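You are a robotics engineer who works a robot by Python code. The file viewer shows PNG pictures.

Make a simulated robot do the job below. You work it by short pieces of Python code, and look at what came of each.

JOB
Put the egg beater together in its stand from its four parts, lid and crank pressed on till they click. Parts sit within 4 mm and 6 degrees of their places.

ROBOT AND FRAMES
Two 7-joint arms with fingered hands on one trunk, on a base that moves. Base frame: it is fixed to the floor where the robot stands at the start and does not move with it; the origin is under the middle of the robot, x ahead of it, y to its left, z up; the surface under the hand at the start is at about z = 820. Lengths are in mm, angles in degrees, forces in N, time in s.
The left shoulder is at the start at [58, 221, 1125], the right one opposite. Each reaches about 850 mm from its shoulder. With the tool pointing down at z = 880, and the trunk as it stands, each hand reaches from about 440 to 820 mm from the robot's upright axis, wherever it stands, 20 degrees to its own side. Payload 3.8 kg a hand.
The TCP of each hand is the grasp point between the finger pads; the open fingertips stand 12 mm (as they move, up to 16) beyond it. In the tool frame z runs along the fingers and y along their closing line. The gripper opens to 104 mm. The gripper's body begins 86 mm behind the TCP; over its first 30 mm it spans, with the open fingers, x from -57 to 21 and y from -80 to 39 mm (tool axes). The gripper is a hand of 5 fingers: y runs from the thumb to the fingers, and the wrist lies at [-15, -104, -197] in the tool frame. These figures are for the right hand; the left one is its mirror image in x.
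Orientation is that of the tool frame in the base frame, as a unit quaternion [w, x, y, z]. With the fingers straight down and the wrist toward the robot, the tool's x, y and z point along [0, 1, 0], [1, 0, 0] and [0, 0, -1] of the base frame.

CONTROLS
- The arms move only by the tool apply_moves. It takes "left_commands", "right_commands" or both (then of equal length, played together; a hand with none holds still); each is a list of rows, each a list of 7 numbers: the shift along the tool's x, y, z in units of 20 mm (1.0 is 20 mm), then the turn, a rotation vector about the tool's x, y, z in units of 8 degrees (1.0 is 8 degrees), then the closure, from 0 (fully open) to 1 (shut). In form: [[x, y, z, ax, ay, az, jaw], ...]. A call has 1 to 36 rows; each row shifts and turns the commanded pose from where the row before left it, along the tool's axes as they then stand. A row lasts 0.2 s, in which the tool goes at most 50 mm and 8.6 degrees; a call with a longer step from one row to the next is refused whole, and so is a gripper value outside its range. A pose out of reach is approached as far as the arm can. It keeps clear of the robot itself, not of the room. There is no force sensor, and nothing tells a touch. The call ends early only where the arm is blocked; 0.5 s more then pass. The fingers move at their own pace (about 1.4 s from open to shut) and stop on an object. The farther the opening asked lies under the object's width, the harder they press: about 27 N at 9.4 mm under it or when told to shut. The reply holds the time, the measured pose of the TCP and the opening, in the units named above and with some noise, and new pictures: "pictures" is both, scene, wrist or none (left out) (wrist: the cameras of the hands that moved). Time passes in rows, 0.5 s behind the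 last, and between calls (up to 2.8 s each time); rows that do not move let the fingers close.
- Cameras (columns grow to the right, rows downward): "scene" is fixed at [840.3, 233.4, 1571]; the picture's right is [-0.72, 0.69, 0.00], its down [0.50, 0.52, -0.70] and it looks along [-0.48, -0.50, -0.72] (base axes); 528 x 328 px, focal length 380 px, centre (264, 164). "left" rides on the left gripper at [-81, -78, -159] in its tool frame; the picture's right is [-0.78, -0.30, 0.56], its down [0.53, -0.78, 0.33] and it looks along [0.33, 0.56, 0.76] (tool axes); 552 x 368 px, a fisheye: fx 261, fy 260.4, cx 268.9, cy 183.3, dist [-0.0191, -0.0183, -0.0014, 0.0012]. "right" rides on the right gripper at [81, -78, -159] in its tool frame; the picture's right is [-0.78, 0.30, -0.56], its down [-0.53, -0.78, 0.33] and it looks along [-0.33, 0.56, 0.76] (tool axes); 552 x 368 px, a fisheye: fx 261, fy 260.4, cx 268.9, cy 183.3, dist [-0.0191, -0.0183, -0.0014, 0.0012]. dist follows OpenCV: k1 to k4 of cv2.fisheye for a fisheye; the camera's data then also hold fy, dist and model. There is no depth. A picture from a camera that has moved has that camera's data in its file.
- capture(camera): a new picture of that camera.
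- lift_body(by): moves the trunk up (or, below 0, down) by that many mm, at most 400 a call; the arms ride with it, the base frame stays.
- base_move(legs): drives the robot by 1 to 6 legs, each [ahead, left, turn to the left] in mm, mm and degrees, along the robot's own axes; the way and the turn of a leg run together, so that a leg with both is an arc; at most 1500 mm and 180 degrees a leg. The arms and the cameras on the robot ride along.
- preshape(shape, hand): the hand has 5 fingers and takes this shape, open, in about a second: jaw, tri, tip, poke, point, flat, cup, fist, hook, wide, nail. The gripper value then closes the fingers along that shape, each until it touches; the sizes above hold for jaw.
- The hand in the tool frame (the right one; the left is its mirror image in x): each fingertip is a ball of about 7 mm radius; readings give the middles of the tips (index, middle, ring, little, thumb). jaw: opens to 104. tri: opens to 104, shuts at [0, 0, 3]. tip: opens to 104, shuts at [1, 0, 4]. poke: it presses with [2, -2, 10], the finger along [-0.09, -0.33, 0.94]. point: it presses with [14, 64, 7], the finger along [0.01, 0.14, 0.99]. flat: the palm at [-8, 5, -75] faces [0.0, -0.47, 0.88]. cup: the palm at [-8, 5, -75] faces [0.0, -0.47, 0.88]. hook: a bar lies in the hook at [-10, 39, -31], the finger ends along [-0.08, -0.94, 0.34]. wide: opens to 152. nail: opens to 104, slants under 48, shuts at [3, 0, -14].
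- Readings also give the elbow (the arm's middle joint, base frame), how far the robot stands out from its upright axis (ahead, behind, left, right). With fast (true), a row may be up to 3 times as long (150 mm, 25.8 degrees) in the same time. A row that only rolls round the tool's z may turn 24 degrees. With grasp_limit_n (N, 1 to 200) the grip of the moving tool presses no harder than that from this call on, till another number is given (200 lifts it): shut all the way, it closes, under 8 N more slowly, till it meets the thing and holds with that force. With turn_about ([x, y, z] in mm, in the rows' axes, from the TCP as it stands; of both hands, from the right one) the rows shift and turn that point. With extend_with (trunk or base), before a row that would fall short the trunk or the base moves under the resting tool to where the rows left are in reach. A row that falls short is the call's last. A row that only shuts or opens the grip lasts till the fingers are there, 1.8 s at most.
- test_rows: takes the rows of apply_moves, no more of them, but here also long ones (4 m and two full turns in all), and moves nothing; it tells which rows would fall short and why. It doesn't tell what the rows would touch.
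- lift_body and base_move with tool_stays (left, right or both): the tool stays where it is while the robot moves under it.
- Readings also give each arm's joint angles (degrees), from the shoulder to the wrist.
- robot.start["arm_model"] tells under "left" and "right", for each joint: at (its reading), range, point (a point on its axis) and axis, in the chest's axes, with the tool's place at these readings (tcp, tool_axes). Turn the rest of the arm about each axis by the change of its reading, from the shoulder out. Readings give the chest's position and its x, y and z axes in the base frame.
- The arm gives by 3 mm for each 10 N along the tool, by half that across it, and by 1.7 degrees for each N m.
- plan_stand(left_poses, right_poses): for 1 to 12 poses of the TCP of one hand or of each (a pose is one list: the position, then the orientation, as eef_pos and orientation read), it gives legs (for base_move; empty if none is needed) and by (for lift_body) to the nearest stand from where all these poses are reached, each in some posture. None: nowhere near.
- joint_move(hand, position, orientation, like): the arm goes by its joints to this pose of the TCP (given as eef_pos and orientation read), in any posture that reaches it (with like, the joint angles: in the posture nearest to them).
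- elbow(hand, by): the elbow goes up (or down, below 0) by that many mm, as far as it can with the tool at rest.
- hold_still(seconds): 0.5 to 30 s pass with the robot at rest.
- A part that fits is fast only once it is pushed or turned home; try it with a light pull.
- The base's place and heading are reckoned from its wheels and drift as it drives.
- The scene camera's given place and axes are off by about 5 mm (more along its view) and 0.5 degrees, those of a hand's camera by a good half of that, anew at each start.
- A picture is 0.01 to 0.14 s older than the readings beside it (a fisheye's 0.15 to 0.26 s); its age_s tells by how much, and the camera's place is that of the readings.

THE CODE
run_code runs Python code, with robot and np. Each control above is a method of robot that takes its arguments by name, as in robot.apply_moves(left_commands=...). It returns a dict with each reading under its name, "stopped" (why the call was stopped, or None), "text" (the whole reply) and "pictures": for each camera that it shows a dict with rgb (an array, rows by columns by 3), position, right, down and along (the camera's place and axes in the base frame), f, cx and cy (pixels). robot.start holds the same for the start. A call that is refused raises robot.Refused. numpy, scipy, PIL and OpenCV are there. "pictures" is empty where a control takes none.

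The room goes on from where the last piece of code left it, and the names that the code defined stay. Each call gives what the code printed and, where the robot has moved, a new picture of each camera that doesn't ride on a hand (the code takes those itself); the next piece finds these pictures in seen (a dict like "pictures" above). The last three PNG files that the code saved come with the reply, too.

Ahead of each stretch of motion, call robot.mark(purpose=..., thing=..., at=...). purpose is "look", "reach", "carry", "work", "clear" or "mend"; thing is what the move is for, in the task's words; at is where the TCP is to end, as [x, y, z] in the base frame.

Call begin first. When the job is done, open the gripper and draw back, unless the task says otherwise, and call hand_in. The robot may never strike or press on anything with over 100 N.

Request:
begin()

```text
The code runs in /workdir/runs/start0.
time: 0.0
left_eef_pos: [561.9, -7.5, 1082.3]
left_orientation: [0.0, 0.707, 0.707, 0.0]
left_finger_gap: 103.7
left_shape: jaw
left_fingertips: [[-6.3, 57.9, 3.3], [11.1, 58.9, 3.8], [27.7, 60.3, 0.0], [42.6, 56.6, -19.1], [0.1, -58.7, 2.2]]
left_joint angles: [89.3, 10.9, -51.2, 90.4, 40.6, -108.9, 54.1]
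left_elbow: [348.0, 256.4, 1090.7]
right_eef_pos: [364.7, -471.9, 1129.2]
right_orientation: [0.0, 0.707, 0.707, 0.0]
right_finger_gap: 103.8
right_shape: jaw
right_fingertips: [[6.4, 58.5, 3.1], [-10.4, 60.5, 4.4], [-27.3, 58.5, -0.1], [-42.9, 57.0, -18.4], [-0.1, -59.4, 1.2]]
right_joint angles: [19.7, 69.0, 46.5, 113.5, 78.9, -113.3, 8.3]
right_elbow: [94.3, -499.3, 1046.8]
trunk travel left (down, up): [-205.0, 252.0]
robot x, y, heading: [1.0, -0.7, 0.1]
stands out: [638.0, 321.0, 326.0, 564.0]
chest position: [18.6, -0.7, 1131.1]
chest axes: [[0.9861, 0.0, -0.1662], [0.0, 1.0, 0.0001], [0.1662, -0.0001, 0.9861]]
at 0 s; pictures: scene
```

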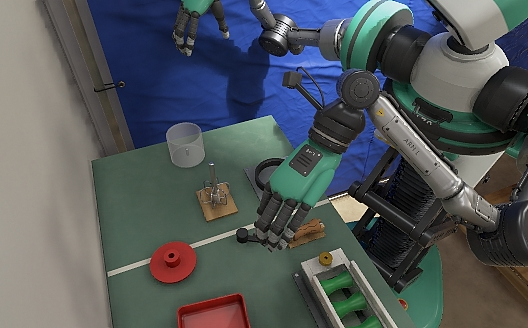

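```python
from PIL import Image
import json
print(robot.start.keys())
print(robot.start['text'])
print(robot.start['arm_model'])
def save(p,name,s=2):
    im=Image.fromarray(p['rgb']); im=im.resize((im.width*s,im.height*s),Image.LANCZOS); im.save(name)
P={}
for c in ['scene','left','right']:
    r=robot.capture(camera=c)
    P[c]=r['pictures'][c]
    print({k:v for k,v in P[c].items() if k!='rgb'})
    save(P[c],c+'0.png',3 if c=='scene' else 2)
```

```text
dict_keys(['stopped', 'text', 'time', 'left_eef_pos', 'left_orientation', 'left_finger_gap', 'left_shape', 'left_fingertips', 'left_joint angles', 'left_elbow', 'right_eef_pos', 'right_orientation', 'right_finger_gap', 'right_shape', 'right_fingertips', 'right_joint angles', 'right_elbow', 'trunk travel left (down, up)', 'robot x, y, heading', 'stands out', 'chest position', 'chest axes', 'pictures', 'arm_model'])
time: 0.0
left_eef_pos: [561.9, -7.5, 1082.3]
left_orientation: [0.0, 0.707, 0.707, 0.0]
left_finger_gap: 103.7
left_shape: jaw
left_fingertips: [[-6.3, 57.9, 3.3], [11.1, 58.9, 3.8], [27.7, 60.3, 0.0], [42.6, 56.6, -19.1], [0.1, -58.7, 2.2]]
left_joint angles: [89.3, 10.9, -51.2, 90.4, 40.6, -108.9, 54.1]
left_elbow: [348.0, 256.4, 1090.7]
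right_eef_pos: [364.7, -471.9, 1129.2]
right_orientation: [0.0, 0.707, 0.707, 0.0]
right_finger_gap: 103.8
right_shape: jaw
right_fingertips: [[6.4, 58.5, 3.1], [-10.4, 60.5, 4.4], [-27.3, 58.5, -0.1], [-42.9, 57.0, -18.4], [-0.1, -59.4, 1.2]]
right_joint angles: [19.7, 69.0, 46.5, 113.5, 78.9, -113.3, 8.3]
right_elbow: [94.3, -499.3, 1046.8]
trunk travel left (down, up): [-205.0, 252.0]
robot x, y, heading: [1.0, -0.7, 0.1]
stands out: [638.0, 321.0, 326.0, 564.0]
chest position: [18.6, -0.7, 1131.1]
chest axes: [[0.9861, 0.0, -0.1662], [0.0, 1.0, 0.0001], [0.1662, -0.0001, 0.9861]]
{'left': {'at': [89.31, 10.88, -51.16, 90.43, 40.58, -108.89, 54.1], 'range': [[-66.0, 170.0], [-23.0, 147.0], [-147.0, 147.0], [2.0, 144.0], [-164.0, 164.0], [-115.0, 115.0], [-172.0, 172.0]], 'point': [[39.7, 152.2, 0.2], [39.7, 221.2, 0.2], [125.7, 237.8, -0.8], [331.0, 253.7, 15.3], [375.5, 178.7, 80.8], [408.3, 7.8, 220.3], [448.2, 7.8, 182.4]], 'axis': [[0.0, -1.0, 0.0001], [0.0118, 0.0001, 0.9999], [-0.982, -0.1887, 0.0116], [0.1091, -0.616, -0.7802], [-0.147, 0.7662, -0.6255], [-0.5566, -0.5868, -0.588], [-0.726, -0.0004, 0.6877]], 'slides': [False, False, False, False, False, False, False], 'tcp': [544.0, -7.1, 43.1], 'tool_axes': [[-0.0007, 1.0, -0.0001], [0.9861, 0.0007, 0.166], [0.166, 0.0, -0.9861]]}, 'right': {'at': [19.67, 68.95, 46.49, 113.46, 78.86, -113.32, 8.3], 'range': [[-66.0, 170.0], [-23.0, 147.0], [-147.0, 147.0], [2.0, 144.0], [-164.0, 164.0], [-115.0, 115.0], [-172.0, 172.0]], 'point': [[39.7, -151.9, 0.2], [39.7, -221.0, 0.2], [50.3, -302.7, -29.4], [87.4, -501.2, -72.8], [131.1, -515.7, 26.1], [206.3, -486.1, 234.0], [246.2, -486.1, 196.2]], 'axis': [[0.0, -1.0, 0.0001], [-0.9415, 0.0, -0.3369], [0.121, -0.9333, -0.3381], [-0.8993, -0.2472, 0.3606], [0.3373, 0.1327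, 0.932], [0.0992, -0.9895, 0.105], [0.7262, -0.0002, -0.6875]], 'slides': [False, False, False, False, False, False, False], 'tcp': [342.1, -471.1, 56.8], 'tool_axes': [[0.0, 1.0, -0.0002], [0.9861, 0.0, 0.1662], [0.1662, -0.0002, -0.9861]]}}
{'position': array([ 840.3,  233.4, 1571. ]), 'right': array([-0.7236,  0.6902,  0.    ]), 'down': array([ 0.4956,  0.5196, -0.696 ]), 'along': array([-0.4804, -0.5036, -0.7181]), 'f': 379.5, 'cx': 264.0, 'cy': 164.0, 'age_s': 0.116}
{'position': array([ 484.7,  -88.3, 1242.2]), 'right': array([-0.2956, -0.7764, -0.5566]), 'down': array([-0.7776,  0.534 , -0.3319]), 'along': array([ 0.5549,  0.3347, -0.7616]), 'f': 261.0, 'cx': 268.9, 'cy': 183.3, 'fy': 260.4, 'dist': array([-0.0191, -0.0183, -0.0014,  0.0012]), 'model': 'fisheye', 'age_s': 0.196}
{'position': array([ 286.6, -389.1, 1288.7]), 'right': array([ 0.2974, -0.7761,  0.556 ]), 'down': array([-0.7763, -0.5356, -0.3324]), 'along': array([ 0.5558, -0.3328, -0.7618]), 'f': 261.0, 'cx': 268.9, 'cy': 183.3, 'fy': 260.4, 'dist': array([-0.0191, -0.0183, -0.0014,  0.0012]), 'model': 'fisheye', 'age_s': 0.187}
at 0 s; pictures: scene0.png, left0.png, right0.png
```

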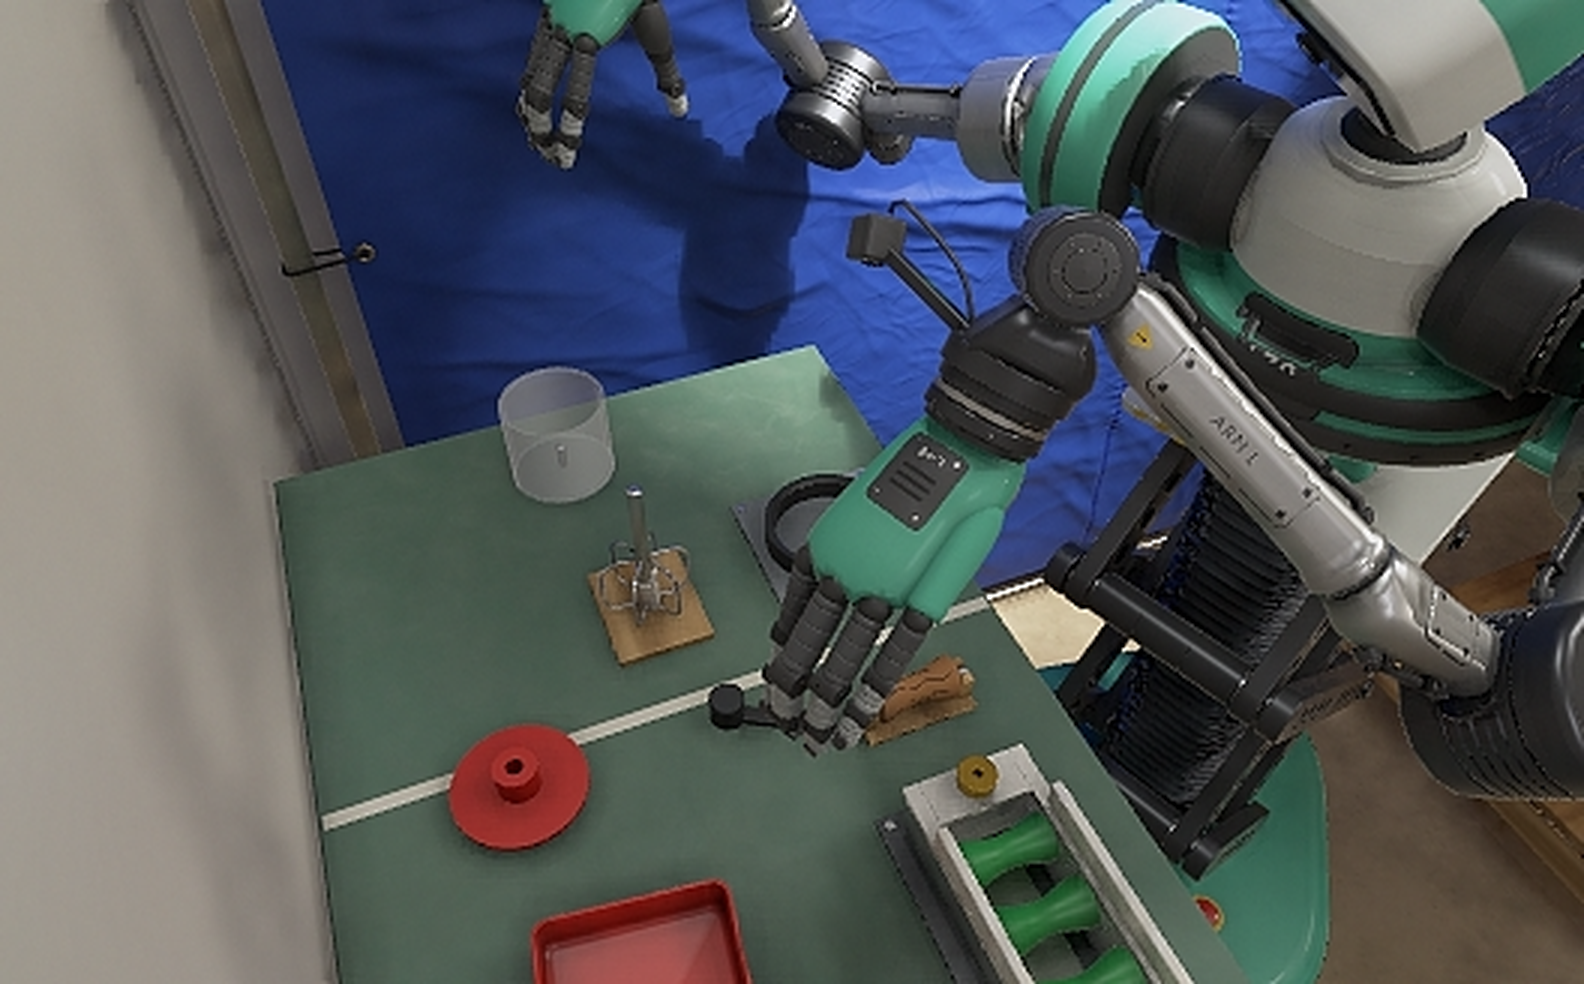

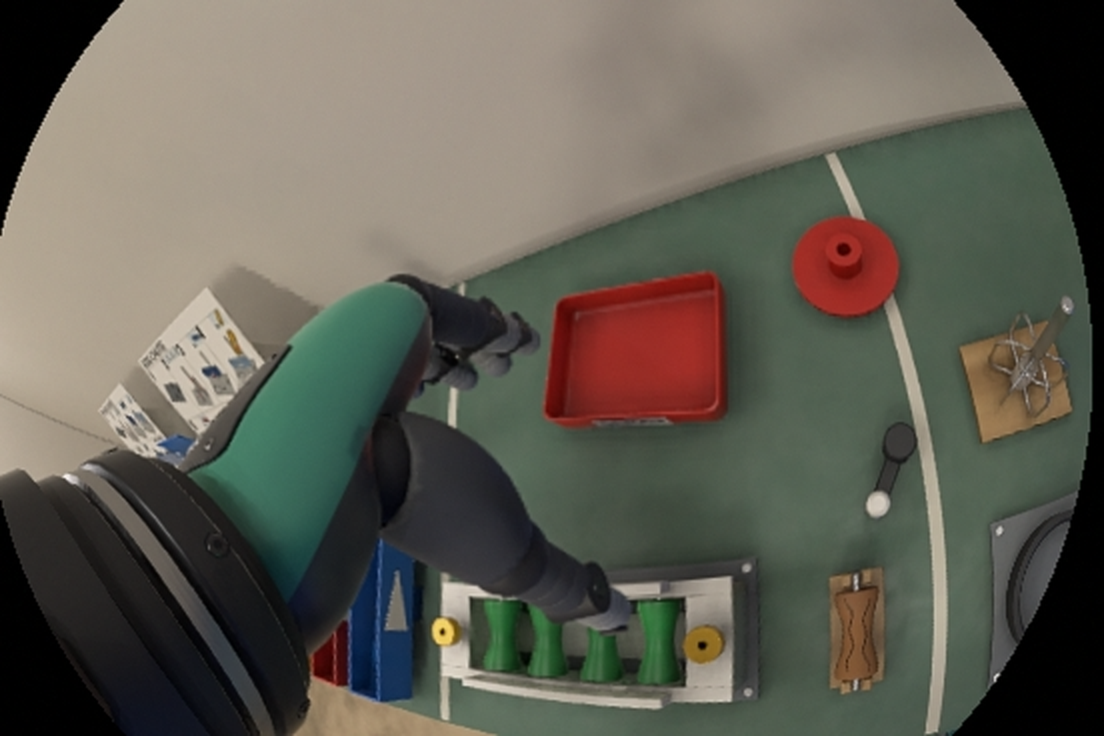

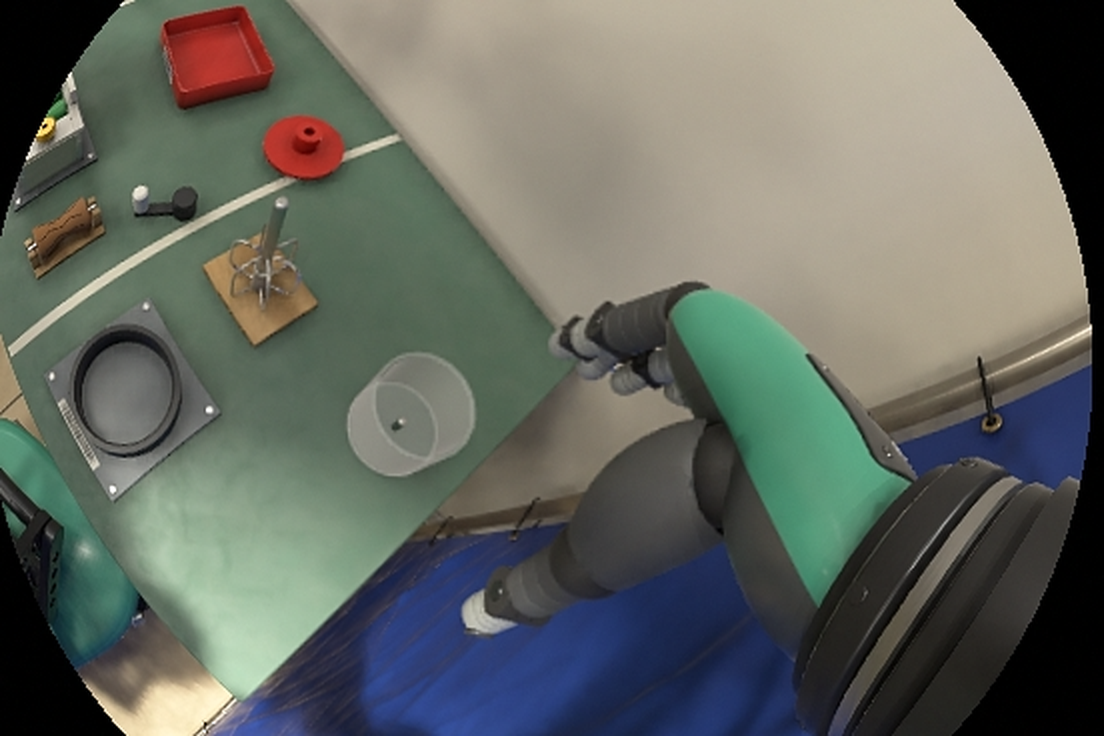

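```python
import cv2
from scipy.spatial.transform import Rotation as Rot
from scipy.optimize import least_squares
from PIL import ImageDraw
def camR(p):
    M=np.array([p['right'],p['down'],p['along']],float)
    u,s,vt=np.linalg.svd(M); return u@vt
def proj(p,X):
    X=np.atleast_2d(np.array(X,float)); c=(X-p['position'])@camR(p).T
    if p.get('model')=='fisheye':
        r=np.hypot(c[:,0],c[:,1]); th=np.arctan2(r,c[:,2]); k=p['dist']
        td=th*(1+k[0]*th**2+k[1]*th**4+k[2]*th**6+k[3]*th**8)
        s=td/np.maximum(r,1e-9)
        return np.c_[p['f']*c[:,0]*s+p['cx'],p['fy']*c[:,1]*s+p['cy']]
    return np.c_[p['f']*c[:,0]/c[:,2]+p['cx'],p['f']*c[:,1]/c[:,2]+p['cy']]
def ray(p,u,v):
    if p.get('model')=='fisheye':
        x=(u-p['cx'])/p['f']; y=(v-p['cy'])/p['fy']; td=np.hypot(x,y); k=p['dist']; th=td
        for i in range(30):
            th=td/(1+k[0]*th**2+k[1]*th**4+k[2]*th**6+k[3]*th**8)
        c=np.array([np.sin(th)*x/max(td,1e-9),np.sin(th)*y/max(td,1e-9),np.cos(th)])
    else:
        c=np.array([(u-p['cx'])/p['f'],(v-p['cy'])/p['f'],1]); c/=np.linalg.norm(c)
    return camR(p).T@c
def onz(p,u,v,z):
    d=ray(p,u,v); return p['position']+d*(z-p['position'][2])/d[2]
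def tri(obs):
    A=np.zeros((3,3));b=np.zeros(3)
    for p,u,v in obs:
        d=ray(p,u,v); M=np.eye(3)-np.outer(d,d); A+=M;b+=M@p['position']
    X=np.linalg.solve(A,b)
    return X,[np.round(proj(p,X)[0]-[u,v],1) for p,u,v in obs]
def crop(p,box,s=8,curves=[],gain=1.0,gamma=1.0,ticks=True):
    x0,y0,x1,y1=box
    a=p['rgb'].astype(float)/255
    a=np.clip((a*gain)**gamma,0,1)
    im=Image.fromarray((a*255).astype(np.uint8)).crop(box).resize(((x1-x0)*s,(y1-y0)*s),Image.BICUBIC)
    d=ImageDraw.Draw(im)
    if ticks:
        for x in range((x0+9)//10*10,x1,10):
            X=(x-x0+.5)*s; d.line([X,0,X,8],fill=(255,255,0)); d.text((X+2,8),str(x),fill=(255,255,0))
        for y in range((y0+9)//10*10,y1,10):
            Y=(y-y0+.5)*s; d.line([0,Y,8,Y],fill=(255,255,0)); d.text((10,Y-4),str(y),fill=(255,255,0))
    for cv in curves:
        uv=proj(p,cv)
        for u,v in uv:
            X=(u-x0+.5)*s;Y=(v-y0+.5)*s
            d.ellipse([X-1,Y-1,X+1,Y+1],fill=(0,255,255))
    return im
def hcat(ims):
    W=sum(i.width for i in ims);H=max(i.height for i in ims);o=Image.new('RGB',(W,H));x=0
    for i in ims:o.paste(i,(x,0));x+=i.width
    return o
def circ(c,r,n=48):
    t=np.linspace(0,2*np.pi,n,endpoint=False); return np.c_[c[0]+r*np.cos(t),c[1]+r*np.sin(t),np.full(n,c[2])]
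def avgcap(c,n=6):
    ps=[robot.capture(camera=c)['pictures'][c] for i in range(n)]
    p=dict(ps[-1]); p['rgb']=np.clip(np.mean([q['rgb'].astype(float) for q in ps],0)+.5,0,255).astype(np.uint8)
    for k in ['position','right','down','along']: p[k]=np.mean([q[k] for q in ps],0)
    return p
crop(P['scene'],(140,110,300,290),7).save('a.png')
crop(P['right'],(10,45,250,255),6).save('b.png')
crop(P['left'],(385,95,550,355),5).save('c.png')
```

```text
at 0 s; pictures: a.png, b.png, c.png
```

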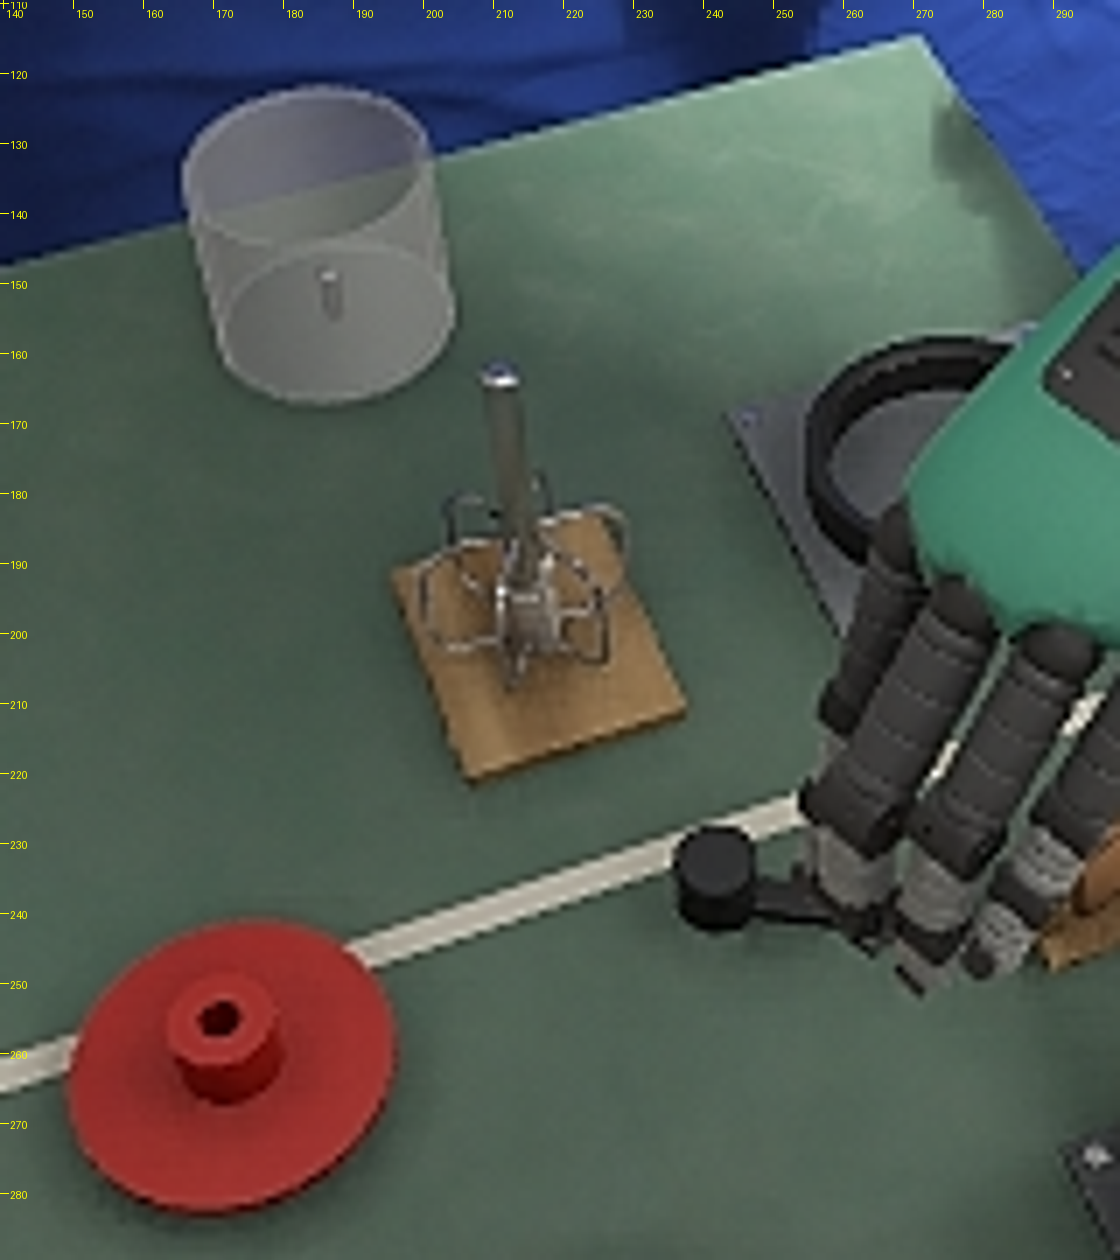

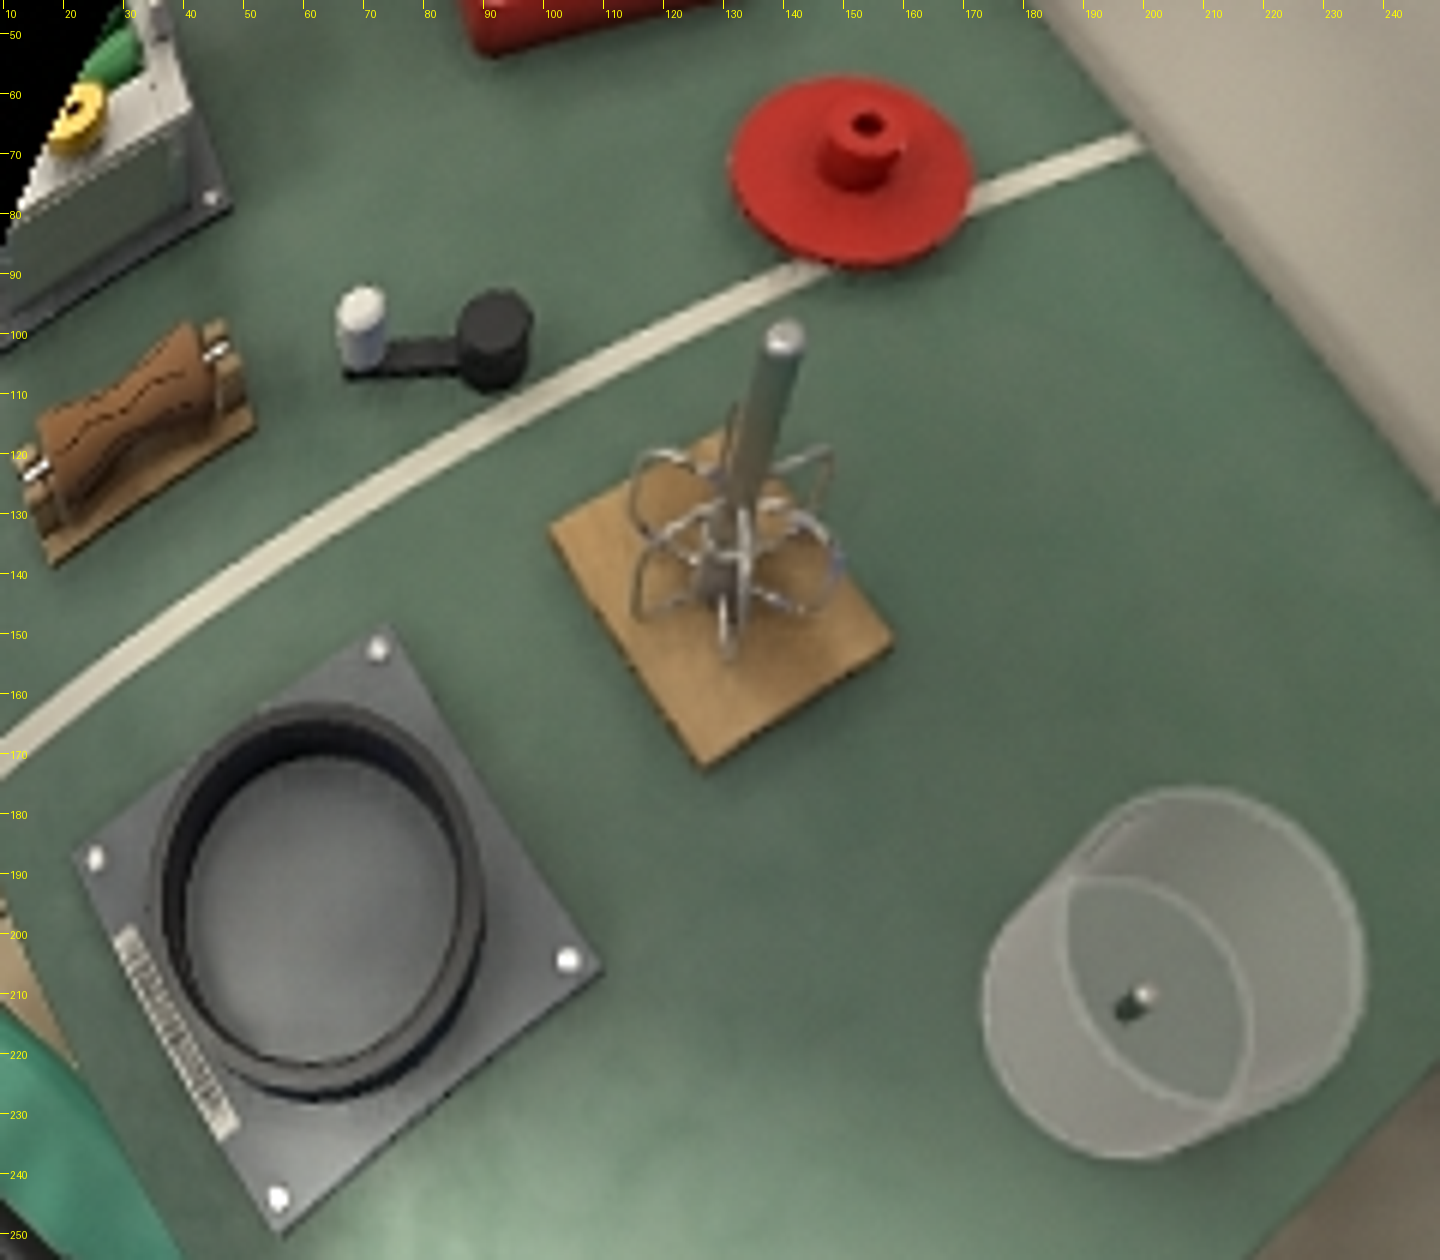

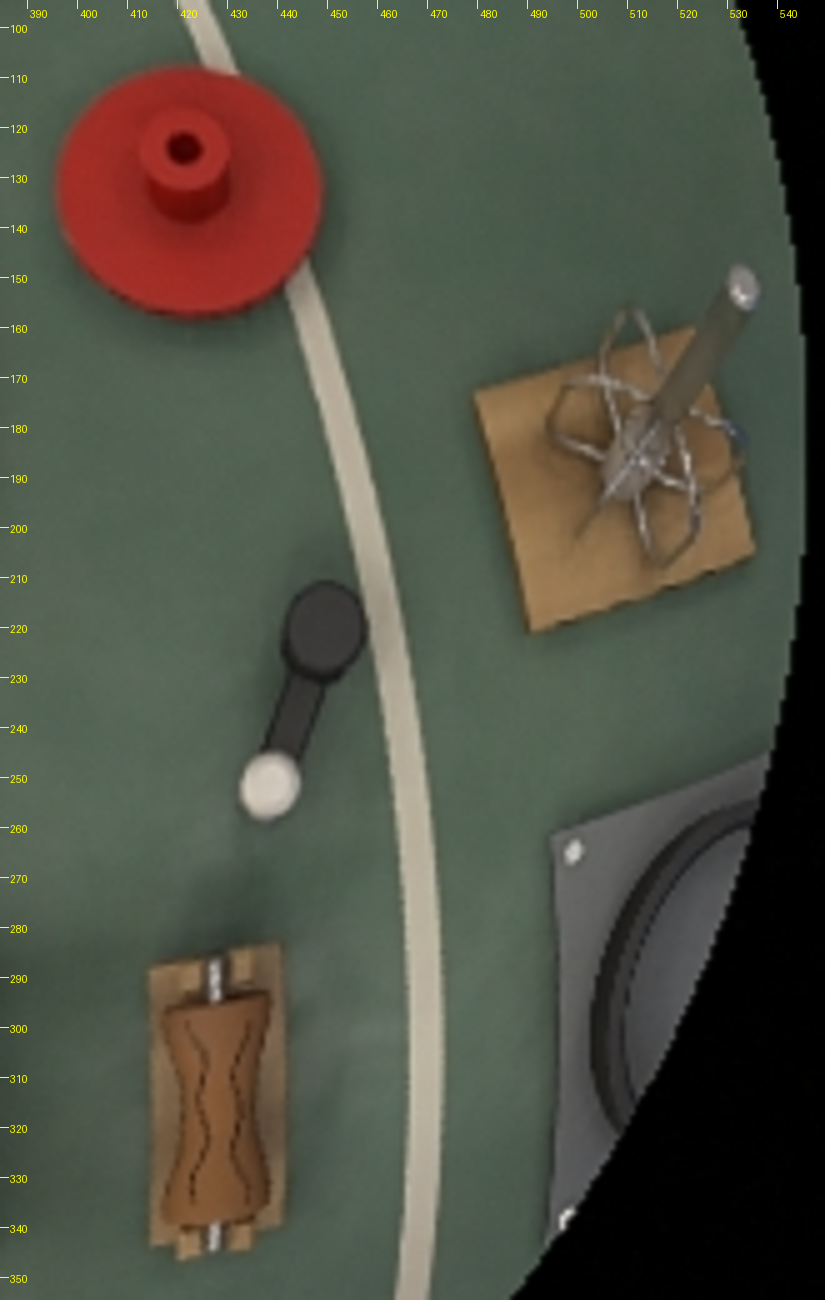

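```python
S,L,R=P['scene'],P['left'],P['right']
pts={
'shaft':[(S,211,163.2),(R,140.2,100.6),(L,533.2,151.8)],
'lidhole':[(S,170.9,255.0),(R,154.2,65.0),(L,421.3,124.1)],
'hub':[(S,241.6,232.6),(R,92,98.2),(L,449.7,219.8)],
'knob':[(R,69.8,95.3),(L,438.3,251.8)],
'wA':[(S,206.6,220.7),(L,479.3,172.5)],
'wB':[(S,237.5,210.5),(R,100.8,132.5),(L,490.5,220.7)],
'wC':[(R,126.6,172),(L,535.7,204.5)],
'wD':[(S,195.4,191.7),(R,158.5,150.8)],
's1':[(R,72.4,152.5),(L,499.2,264.7)],
's2':[(R,25.3,187.4),(L,498,338)],
's3':[(R,104.1,204.4),(S,246.5,169.3)],
's4':[(R,55.8,244),(S,286.5,156.3)],
'pin':[(S,186.4,148.8),(R,200.3,210.2)],
'pinb':[(S,187.2,154.3),(R,197,213)],
'tc':[(S,270.7,114.6),(R,121,349.5)],
'yel':[(S,325.8,257.5),(R,21.5,62.3),(L,351.2,322.5)],
}
for k,o in pts.items():
    X,e=tri(o); print(k,X.round(1),e)
```

```text
shaft [ 516.1 -284.   959. ] [array([-1.3, -0.8]), array([-1.3,  0.4]), array([-0.8,  0.9])]
lidhole [ 691.6 -212.3  854.4] [array([-0.6, -0.4]), array([-0.6,  0.4]), array([-0.6, -0.2])]
hub [ 538.1 -160.   838.8] [array([-0.7, -0.7]), array([-0.5,  0.7]), array([-1.4,  0.1])]
knob [ 505.7 -122.   855. ] [array([-0.5,  0.2]), array([ 0.1, -0.8])]
wA [ 570.5 -252.5  822.3] [array([-0.9, -0.6]), array([-0.7,  1.4])]
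wB [ 496.8 -223.6  823.3] [array([-0.7, -0.6]), array([-0.5,  0.5]), array([-1. ,  0.3])]
wC [ 461.  -317.7  828.7] [array([ 0.1, -0. ]), array([0. , 0.1])]
wD [ 536.6 -343.2  823. ] [array([-0.9, -0.2]), array([-1.1,  0.2])]
s1 [ 428.5 -204.2  828.1] [array([-0.1,  0. ]), array([ 0. , -0.1])]
s2 [ 317.6 -161.9  828.7] [array([-0.,  0.]), array([ 0., -0.])]
s3 [ 386.8 -312.9  819.5] [array([-0.7,  0.2]), array([-0.5, -0. ])]
s4 [ 274.1 -270.7  822.1] [array([-0.6,  0.2]), array([-0.5,  0.1])]
pin [ 469.6 -471.7  842.6] [array([-0.9, -0.3]), array([-1.3,  0.3])]
pinb [ 470.  -472.6  820.8] [array([-0.8, -0.3]), array([-1.2,  0.3])]
tc [ 162.9 -449.9  805.9] [array([-0.9,  0.1]), array([-1.3,  0.6])]
yel [474.9  29.5 889.8] [array([-0.6, -1. ]), array([-0.4,  1.2]), array([-2.5, -0.5])]
at 0 s; pictures: none, as the robot has not moved
```

```python
S=avgcap('scene',8);L=avgcap('left',8);R=avgcap('right',8)
S['cam']='scene';L['cam']='left';R['cam']='right'
S0,L0,R0=S,L,R
def corr(p,d):
    q=dict(p); M=camR(p)
    q['position']=p['position']+M.T@d[:3]
    M2=(M.T@Rot.from_rotvec(np.radians(d[3:6])).as_matrix()).T
    q['right'],q['down'],q['along']=M2
    return q
names=list(pts)
names.remove('yel'); names.remove('tc')
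def camname(p): return 'scene' if p['f']>300 else ('left' if p['position'][1]>-200 else 'right')
base={'scene':S,'left':L,'right':R}
X0=np.array([tri(pts[k])[0] for k in names])
def res(x):
    C={'scene':corr(S,x[0:6]),'left':corr(L,x[6:12]),'right':corr(R,x[12:18])}
    X=x[18:].reshape(-1,3); r=[]
    for k,Xk in zip(names,X):
        for p,u,v in pts[k]:
            r+=list((proj(C[camname(p)],Xk)[0]-[u,v])/0.35)
    r+=list(x[0:6]/[4,4,7,.4,.4,.4])+list(x[6:12]/[2.2,2.2,3,.25,.25,.25])+list(x[12:18]/[2.2,2.2,3,.25,.25,.25])
    zz=[X[names.index(k),2] for k in ['s1','s2','s3','s4']]; r+=list((zz-np.mean(zz))/.2)
    zz=[X[names.index(k),2] for k in ['wA','wB','wC','wD']]; r+=list((zz-np.mean(zz))/.2)
    return np.array(r)
o=least_squares(res,np.r_[np.zeros(18),X0.ravel()])
print(o.cost,o.x[:18].reshape(3,6).round(2))
for k,X in zip(names,o.x[18:].reshape(-1,3)): print(k,X.round(1))
D={'scene':o.x[0:6],'left':o.x[6:12],'right':o.x[12:18]}
Sc,Lc,Rc=corr(S,D['scene']),corr(L,D['left']),corr(R,D['right'])
hcat([crop(S,(160,115,210,172),14),crop(R,(165,170,245,245),10)]).save('a.png')
hcat([crop(S,(190,155,240,225),11),crop(R,(105,92,160,165),11),crop(L,(488,142,545,215),10)]).save('b.png')
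hcat([crop(R,(60,85,105,115),14,gamma=.6),crop(L,(425,205,465,265),12,gamma=.6),crop(S,(230,220,270,250),12,gamma=.6)]).save('c.png')
```

```text
8.26341391589429 [[-0.32 -0.7  -0.82  0.2  -0.17 -0.21]
 [-0.18 -0.5  -0.11  0.18 -0.08  0.21]
 [-0.63  0.34  0.12  0.1   0.04 -0.18]]
shaft [ 516.1 -285.1  960.1]
lidhole [ 691.1 -213.   855.8]
hub [ 537.7 -161.1  840.7]
knob [ 506.1 -121.   852.6]
wA [ 571.2 -253.   825.9]
wB [ 496.6 -224.4  825.8]
wC [ 461.4 -317.7  825.9]
wD [ 536.3 -344.8  825.9]
s1 [ 428.7 -203.8  825.3]
s2 [ 317.1 -161.1  825.3]
s3 [ 386.5 -315.   825.3]
s4 [ 274.5 -273.5  825.3]
pin [ 470.1 -472.9  846. ]
pinb [ 470.5 -473.8  824.3]
at 0 s; pictures: a.png, b.png, c.png
```

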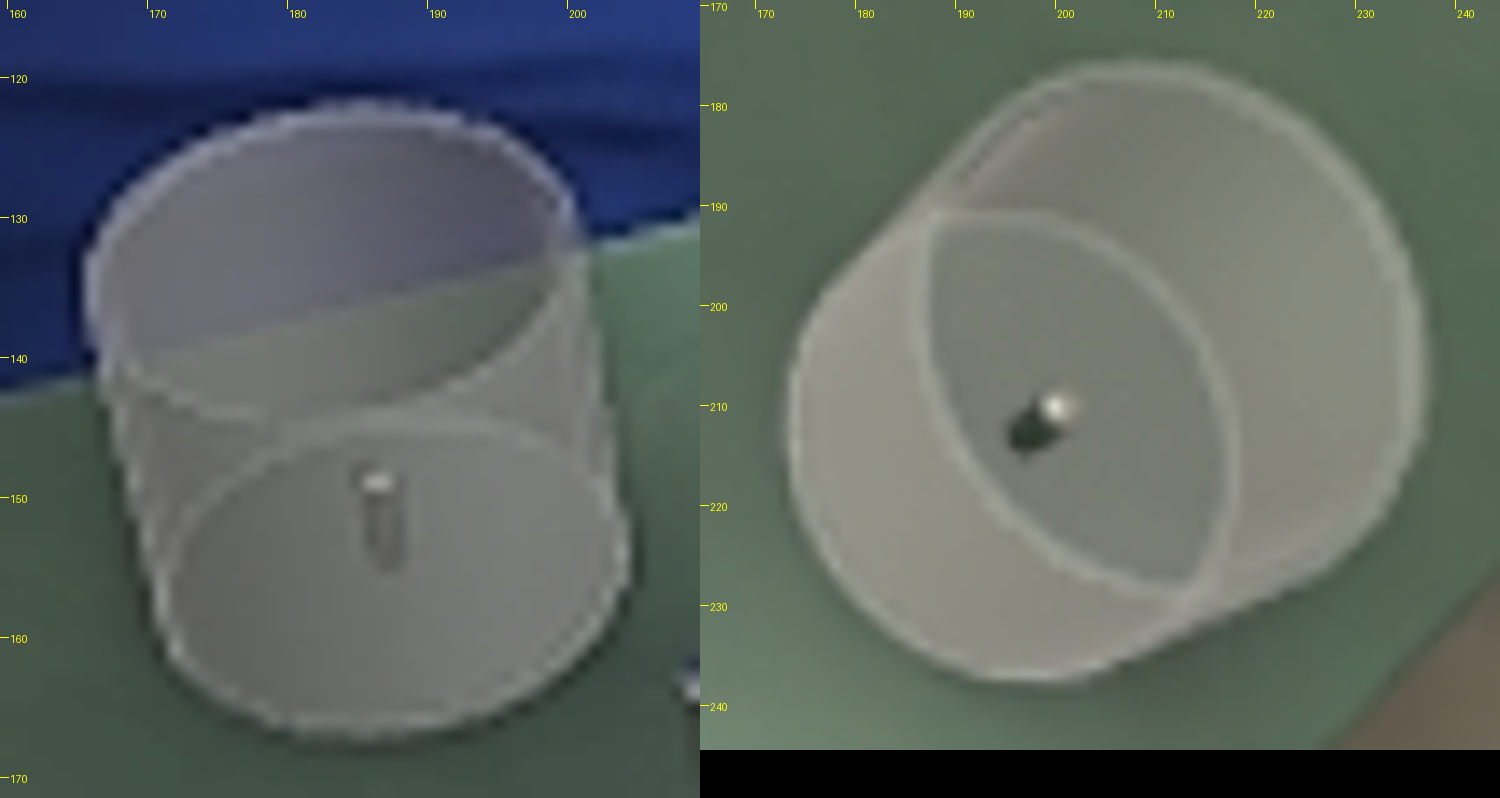

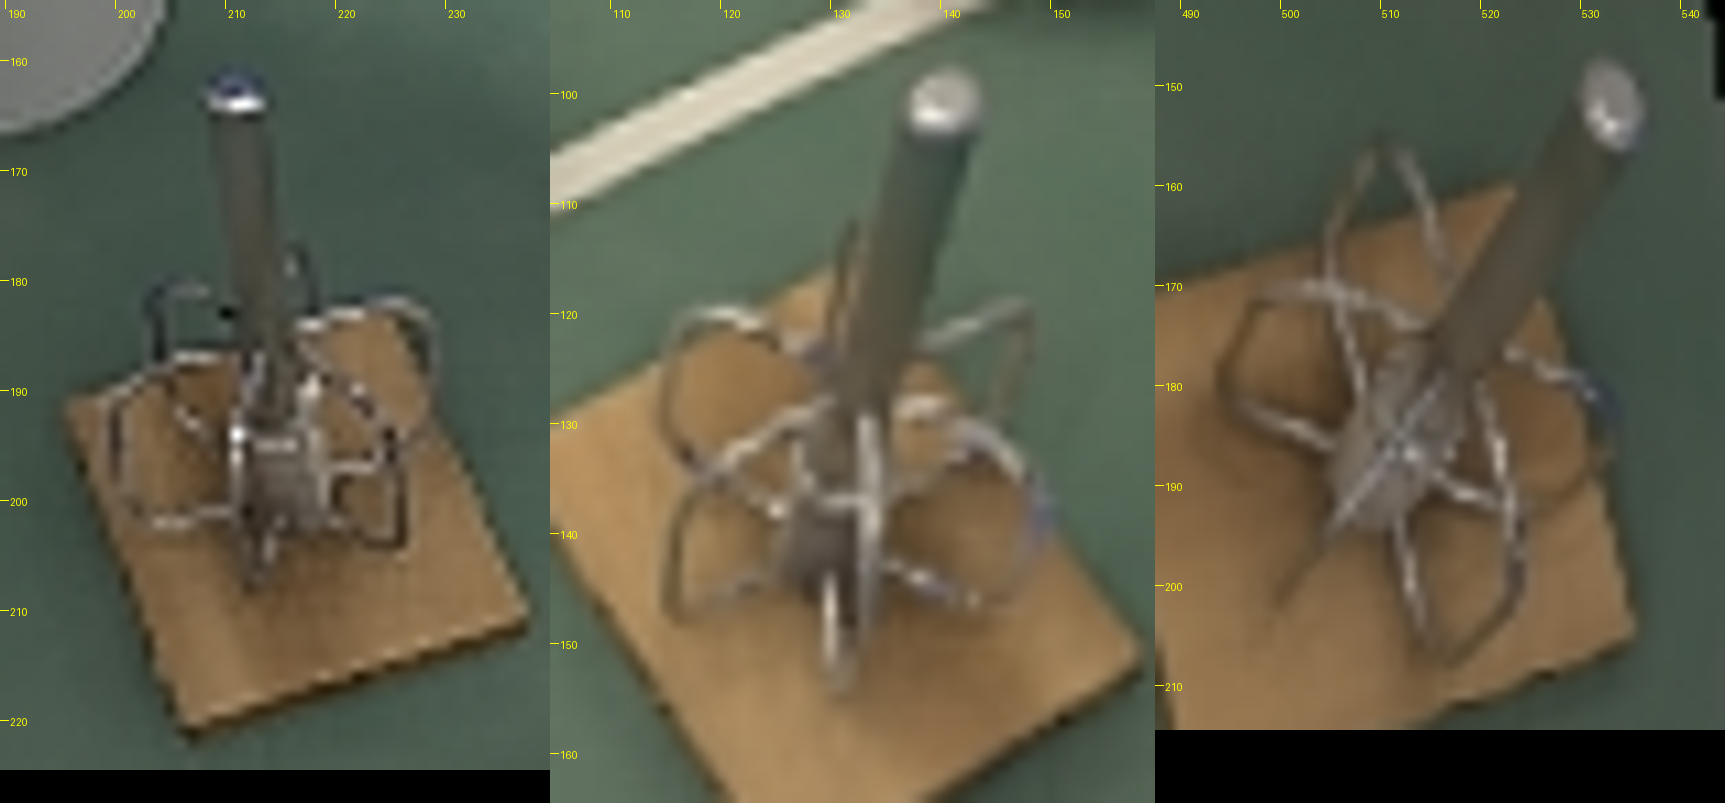

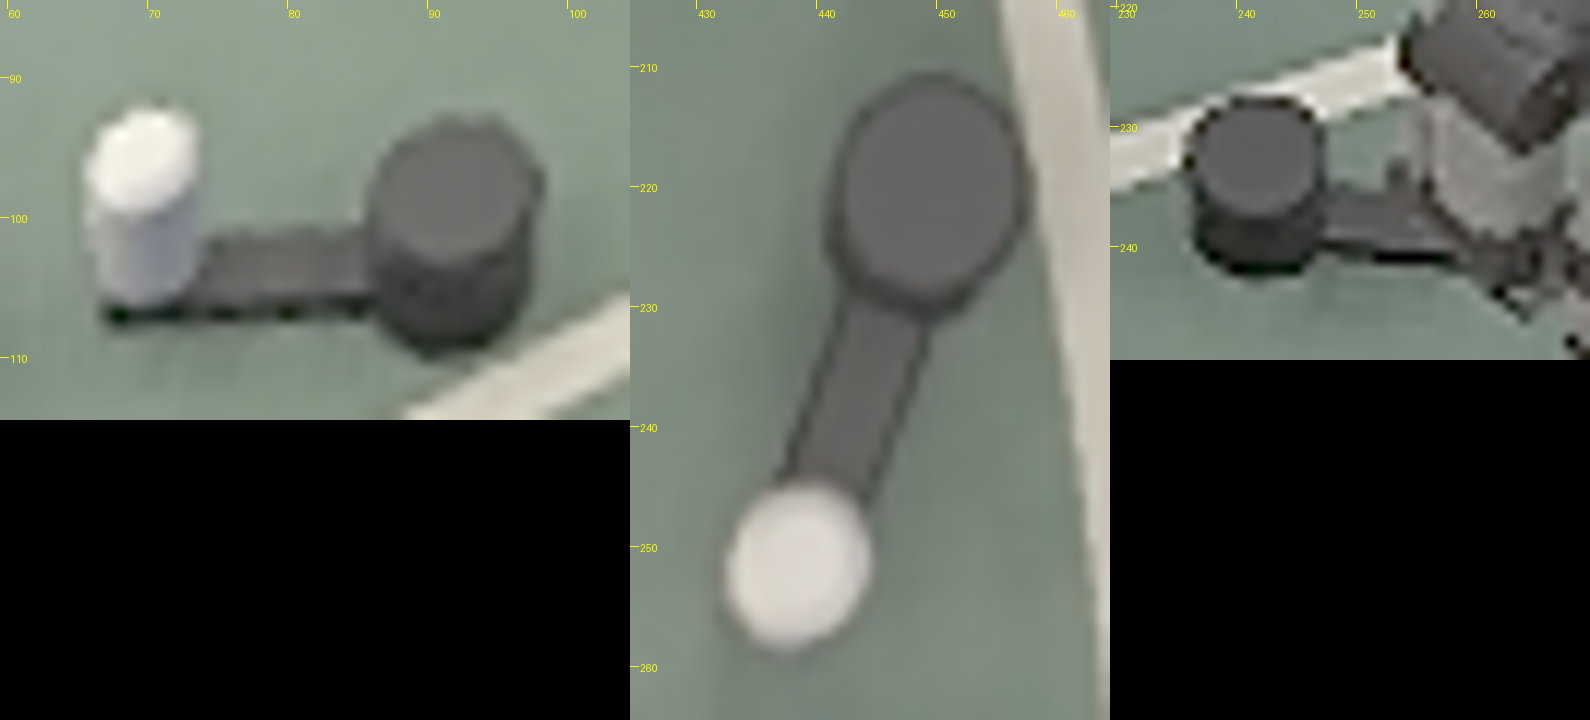

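```python
from scipy.ndimage import map_coordinates, gaussian_filter
def cdist(p,c,r,uv):
    cv=proj(p,circ(c,r,360)); uv=np.atleast_2d(uv)
    out=[]
    cen=cv.mean(0)
    for q in uv:
        i=np.argmin(((cv-q)**2).sum(1)); t=cv[(i+1)%360]-cv[i-1]; n=np.array([t[1],-t[0]]); n/=np.linalg.norm(n)
        if n@(cv[i]-cen)<0:n=-n
        out.append(n@(q-cv[i]))
    return np.array(out)
def fitcirc(obs,x0,fix={}):
    free=[i for i in range(4) if i not in fix]
    def full(y):
        x=np.array(x0,float); x[free]=y
        for i,v in fix.items(): x[i]=v
        return x
    def f(y):
        x=full(y); return np.concatenate([cdist(p,x[:3],x[3],uv) for p,uv in obs])
    o=least_squares(f,np.array(x0,float)[free],loss='soft_l1',f_scale=.4,diff_step=1e-4)
    return full(o.x).round(2),np.round(np.std(o.fun),2)
def edges(p,c,r,chan=None,sign=0,w=2.5,angs=None,n=60,thr=2):
    img=p['rgb'].astype(float)
    g=img.mean(2) if chan is None else img@np.array(chan,float)
    cv=proj(p,circ(c,r,n)); cen=cv.mean(0); out=[]
    for i in range(n):
        a=360*i/n
        if angs is not None and not ((a-angs[0])%360<=(angs[1]-angs[0])%360): continue
        t=cv[(i+1)%n]-cv[i-1]; nn=np.array([t[1],-t[0]]); nn/=np.linalg.norm(nn)
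        if nn@(cv[i]-cen)<0: nn=-nn
        s=np.arange(-w,w+.01,.1); q=cv[i]+s[:,None]*nn
        v=map_coordinates(g,[q[:,1],q[:,0]],order=3,mode='nearest'); dv=np.gradient(gaussian_filter(v,4,mode='nearest'),.1)
        dv=np.abs(dv) if sign==0 else dv*sign
        j=np.argmax(dv)
        if 1<j<len(s)-2 and dv[j]>thr: out.append(q[j])
    return np.array(out)
def px(x0,y0,s,pts,ox=0): return np.array([[(X-ox)/s+x0-.5,Y/s+y0-.5] for X,Y in pts])
jt,e=fitcirc([(Sc,px(160,115,14,[(85,280),(110,205),(200,135),(360,100),(500,125),(575,195)])),(Rc,px(165,170,10,[(1140,60),(1250,80),(1360,165),(1425,350),(1390,490),(1000,115),(930,210),(916,290),(960,460),(1070,570)],700))],[470,-473,900,45]);print('jar top',jt,e)
jb,e=fitcirc([(Sc,px(160,115,14,[(165,650),(230,715),(350,740),(500,710),(600,640),(630,555)])),(Rc,px(165,170,10,[(820,295),(787,420),(830,570),(930,660),(1030,685),(1110,670)],700))],[470,-473,820,45]);print('jar bot',jb,e)
lid=[691,-213,832,47]
for it in range(3):
    lid,e=fitcirc([(p,edges(p,lid[:3],lid[3],chan=[1,-1,0],sign=-1,w=3)) for p in (Sc,Lc,Rc)],lid)
print('lid',lid,e)
ro=[351.7,-238.3,845,54]
ro,e=fitcirc([(Rc,px(10,45,6,[(320,702),(200,765),(152,890),(200,1035),(310,1090),(440,1030),(486,900),(430,750)])),(Lc,px(385,95,5,[(750,800),(660,860),(610,960),(605,1070)])),(Sc,px(140,110,7,[(940,337),(850,365),(805,450),(830,520)]))],ro);print('ring outer',ro,e)
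ri,e=fitcirc([(Rc,px(10,45,6,[(320,718),(210,775),(165,890),(210,1020),(310,1068),(425,1015),(466,900),(420,765)]))],ro,{2:ro[2]});print('ring inner',ri,e)
hub=[537.7,-161.1,840.7,13]
hub,e=fitcirc([(Lc,px(425,205,12,[(930,72),(860,120),(838,200),(910,292),(1000,260),(1030,180),(1000,100)],630)),(Rc,px(60,85,14,[(465,118),(390,150),(372,205),(450,255),(525,220),(540,180)])),(Sc,px(230,220,12,[(1255,97),(1190,160),(1255,218),(1322,160)],1110))],hub);print('hub',hub,e)
boss,e=fitcirc([(Lc,px(385,95,5,[(185,108),(139,150),(185,191),(230,150)])),(Rc,px(10,45,6,[(868,96),(826,125),(868,157),(908,128)])),(Sc,px(140,110,7,[(222,970),(167,1020),(218,1067),(275,1018)]))],[691,-213,856,16]);print('boss',boss,e)
hcat([crop(Rc,(20,150,110,240),9,[circ(ro[:3],ro[3]),circ(ri[:3],ri[3]),circ([*ri[:2],825],ri[3])]),crop(Rc,(165,170,245,245),10,[circ(jt[:3],jt[3]),circ(jb[:3],jb[3])])]).save('a.png')
hcat([crop(Rc,(125,50,180,95),11,[circ(lid[:3],lid[3]),circ(boss[:3],boss[3],20)]),crop(Lc,(390,100,455,165),9,[circ(lid[:3],lid[3]),circ(boss[:3],boss[3],20)]),crop(Sc,(143,235,203,290),10,[circ(lid[:3],lid[3]),circ(boss[:3],boss[3],20)])]).save('b.png')
```

```text
jar top [ 469.61 -473.52  905.61   46.22] 0.35
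jar bot [ 470.36 -473.99  820.01   47.63] 0.19
lid [ 691.28 -213.2   830.69   50.41] 0.24
ring outer [ 353.   -239.26  841.55   56.46] 0.55
ring inner [ 353.18 -238.65  841.55   50.86] 0.27
hub [ 537.46 -161.14  842.08   13.4 ] 0.29
boss [ 690.73 -213.27  855.18   16.48] 0.22
at 0 s; pictures: a.png, b.png
```

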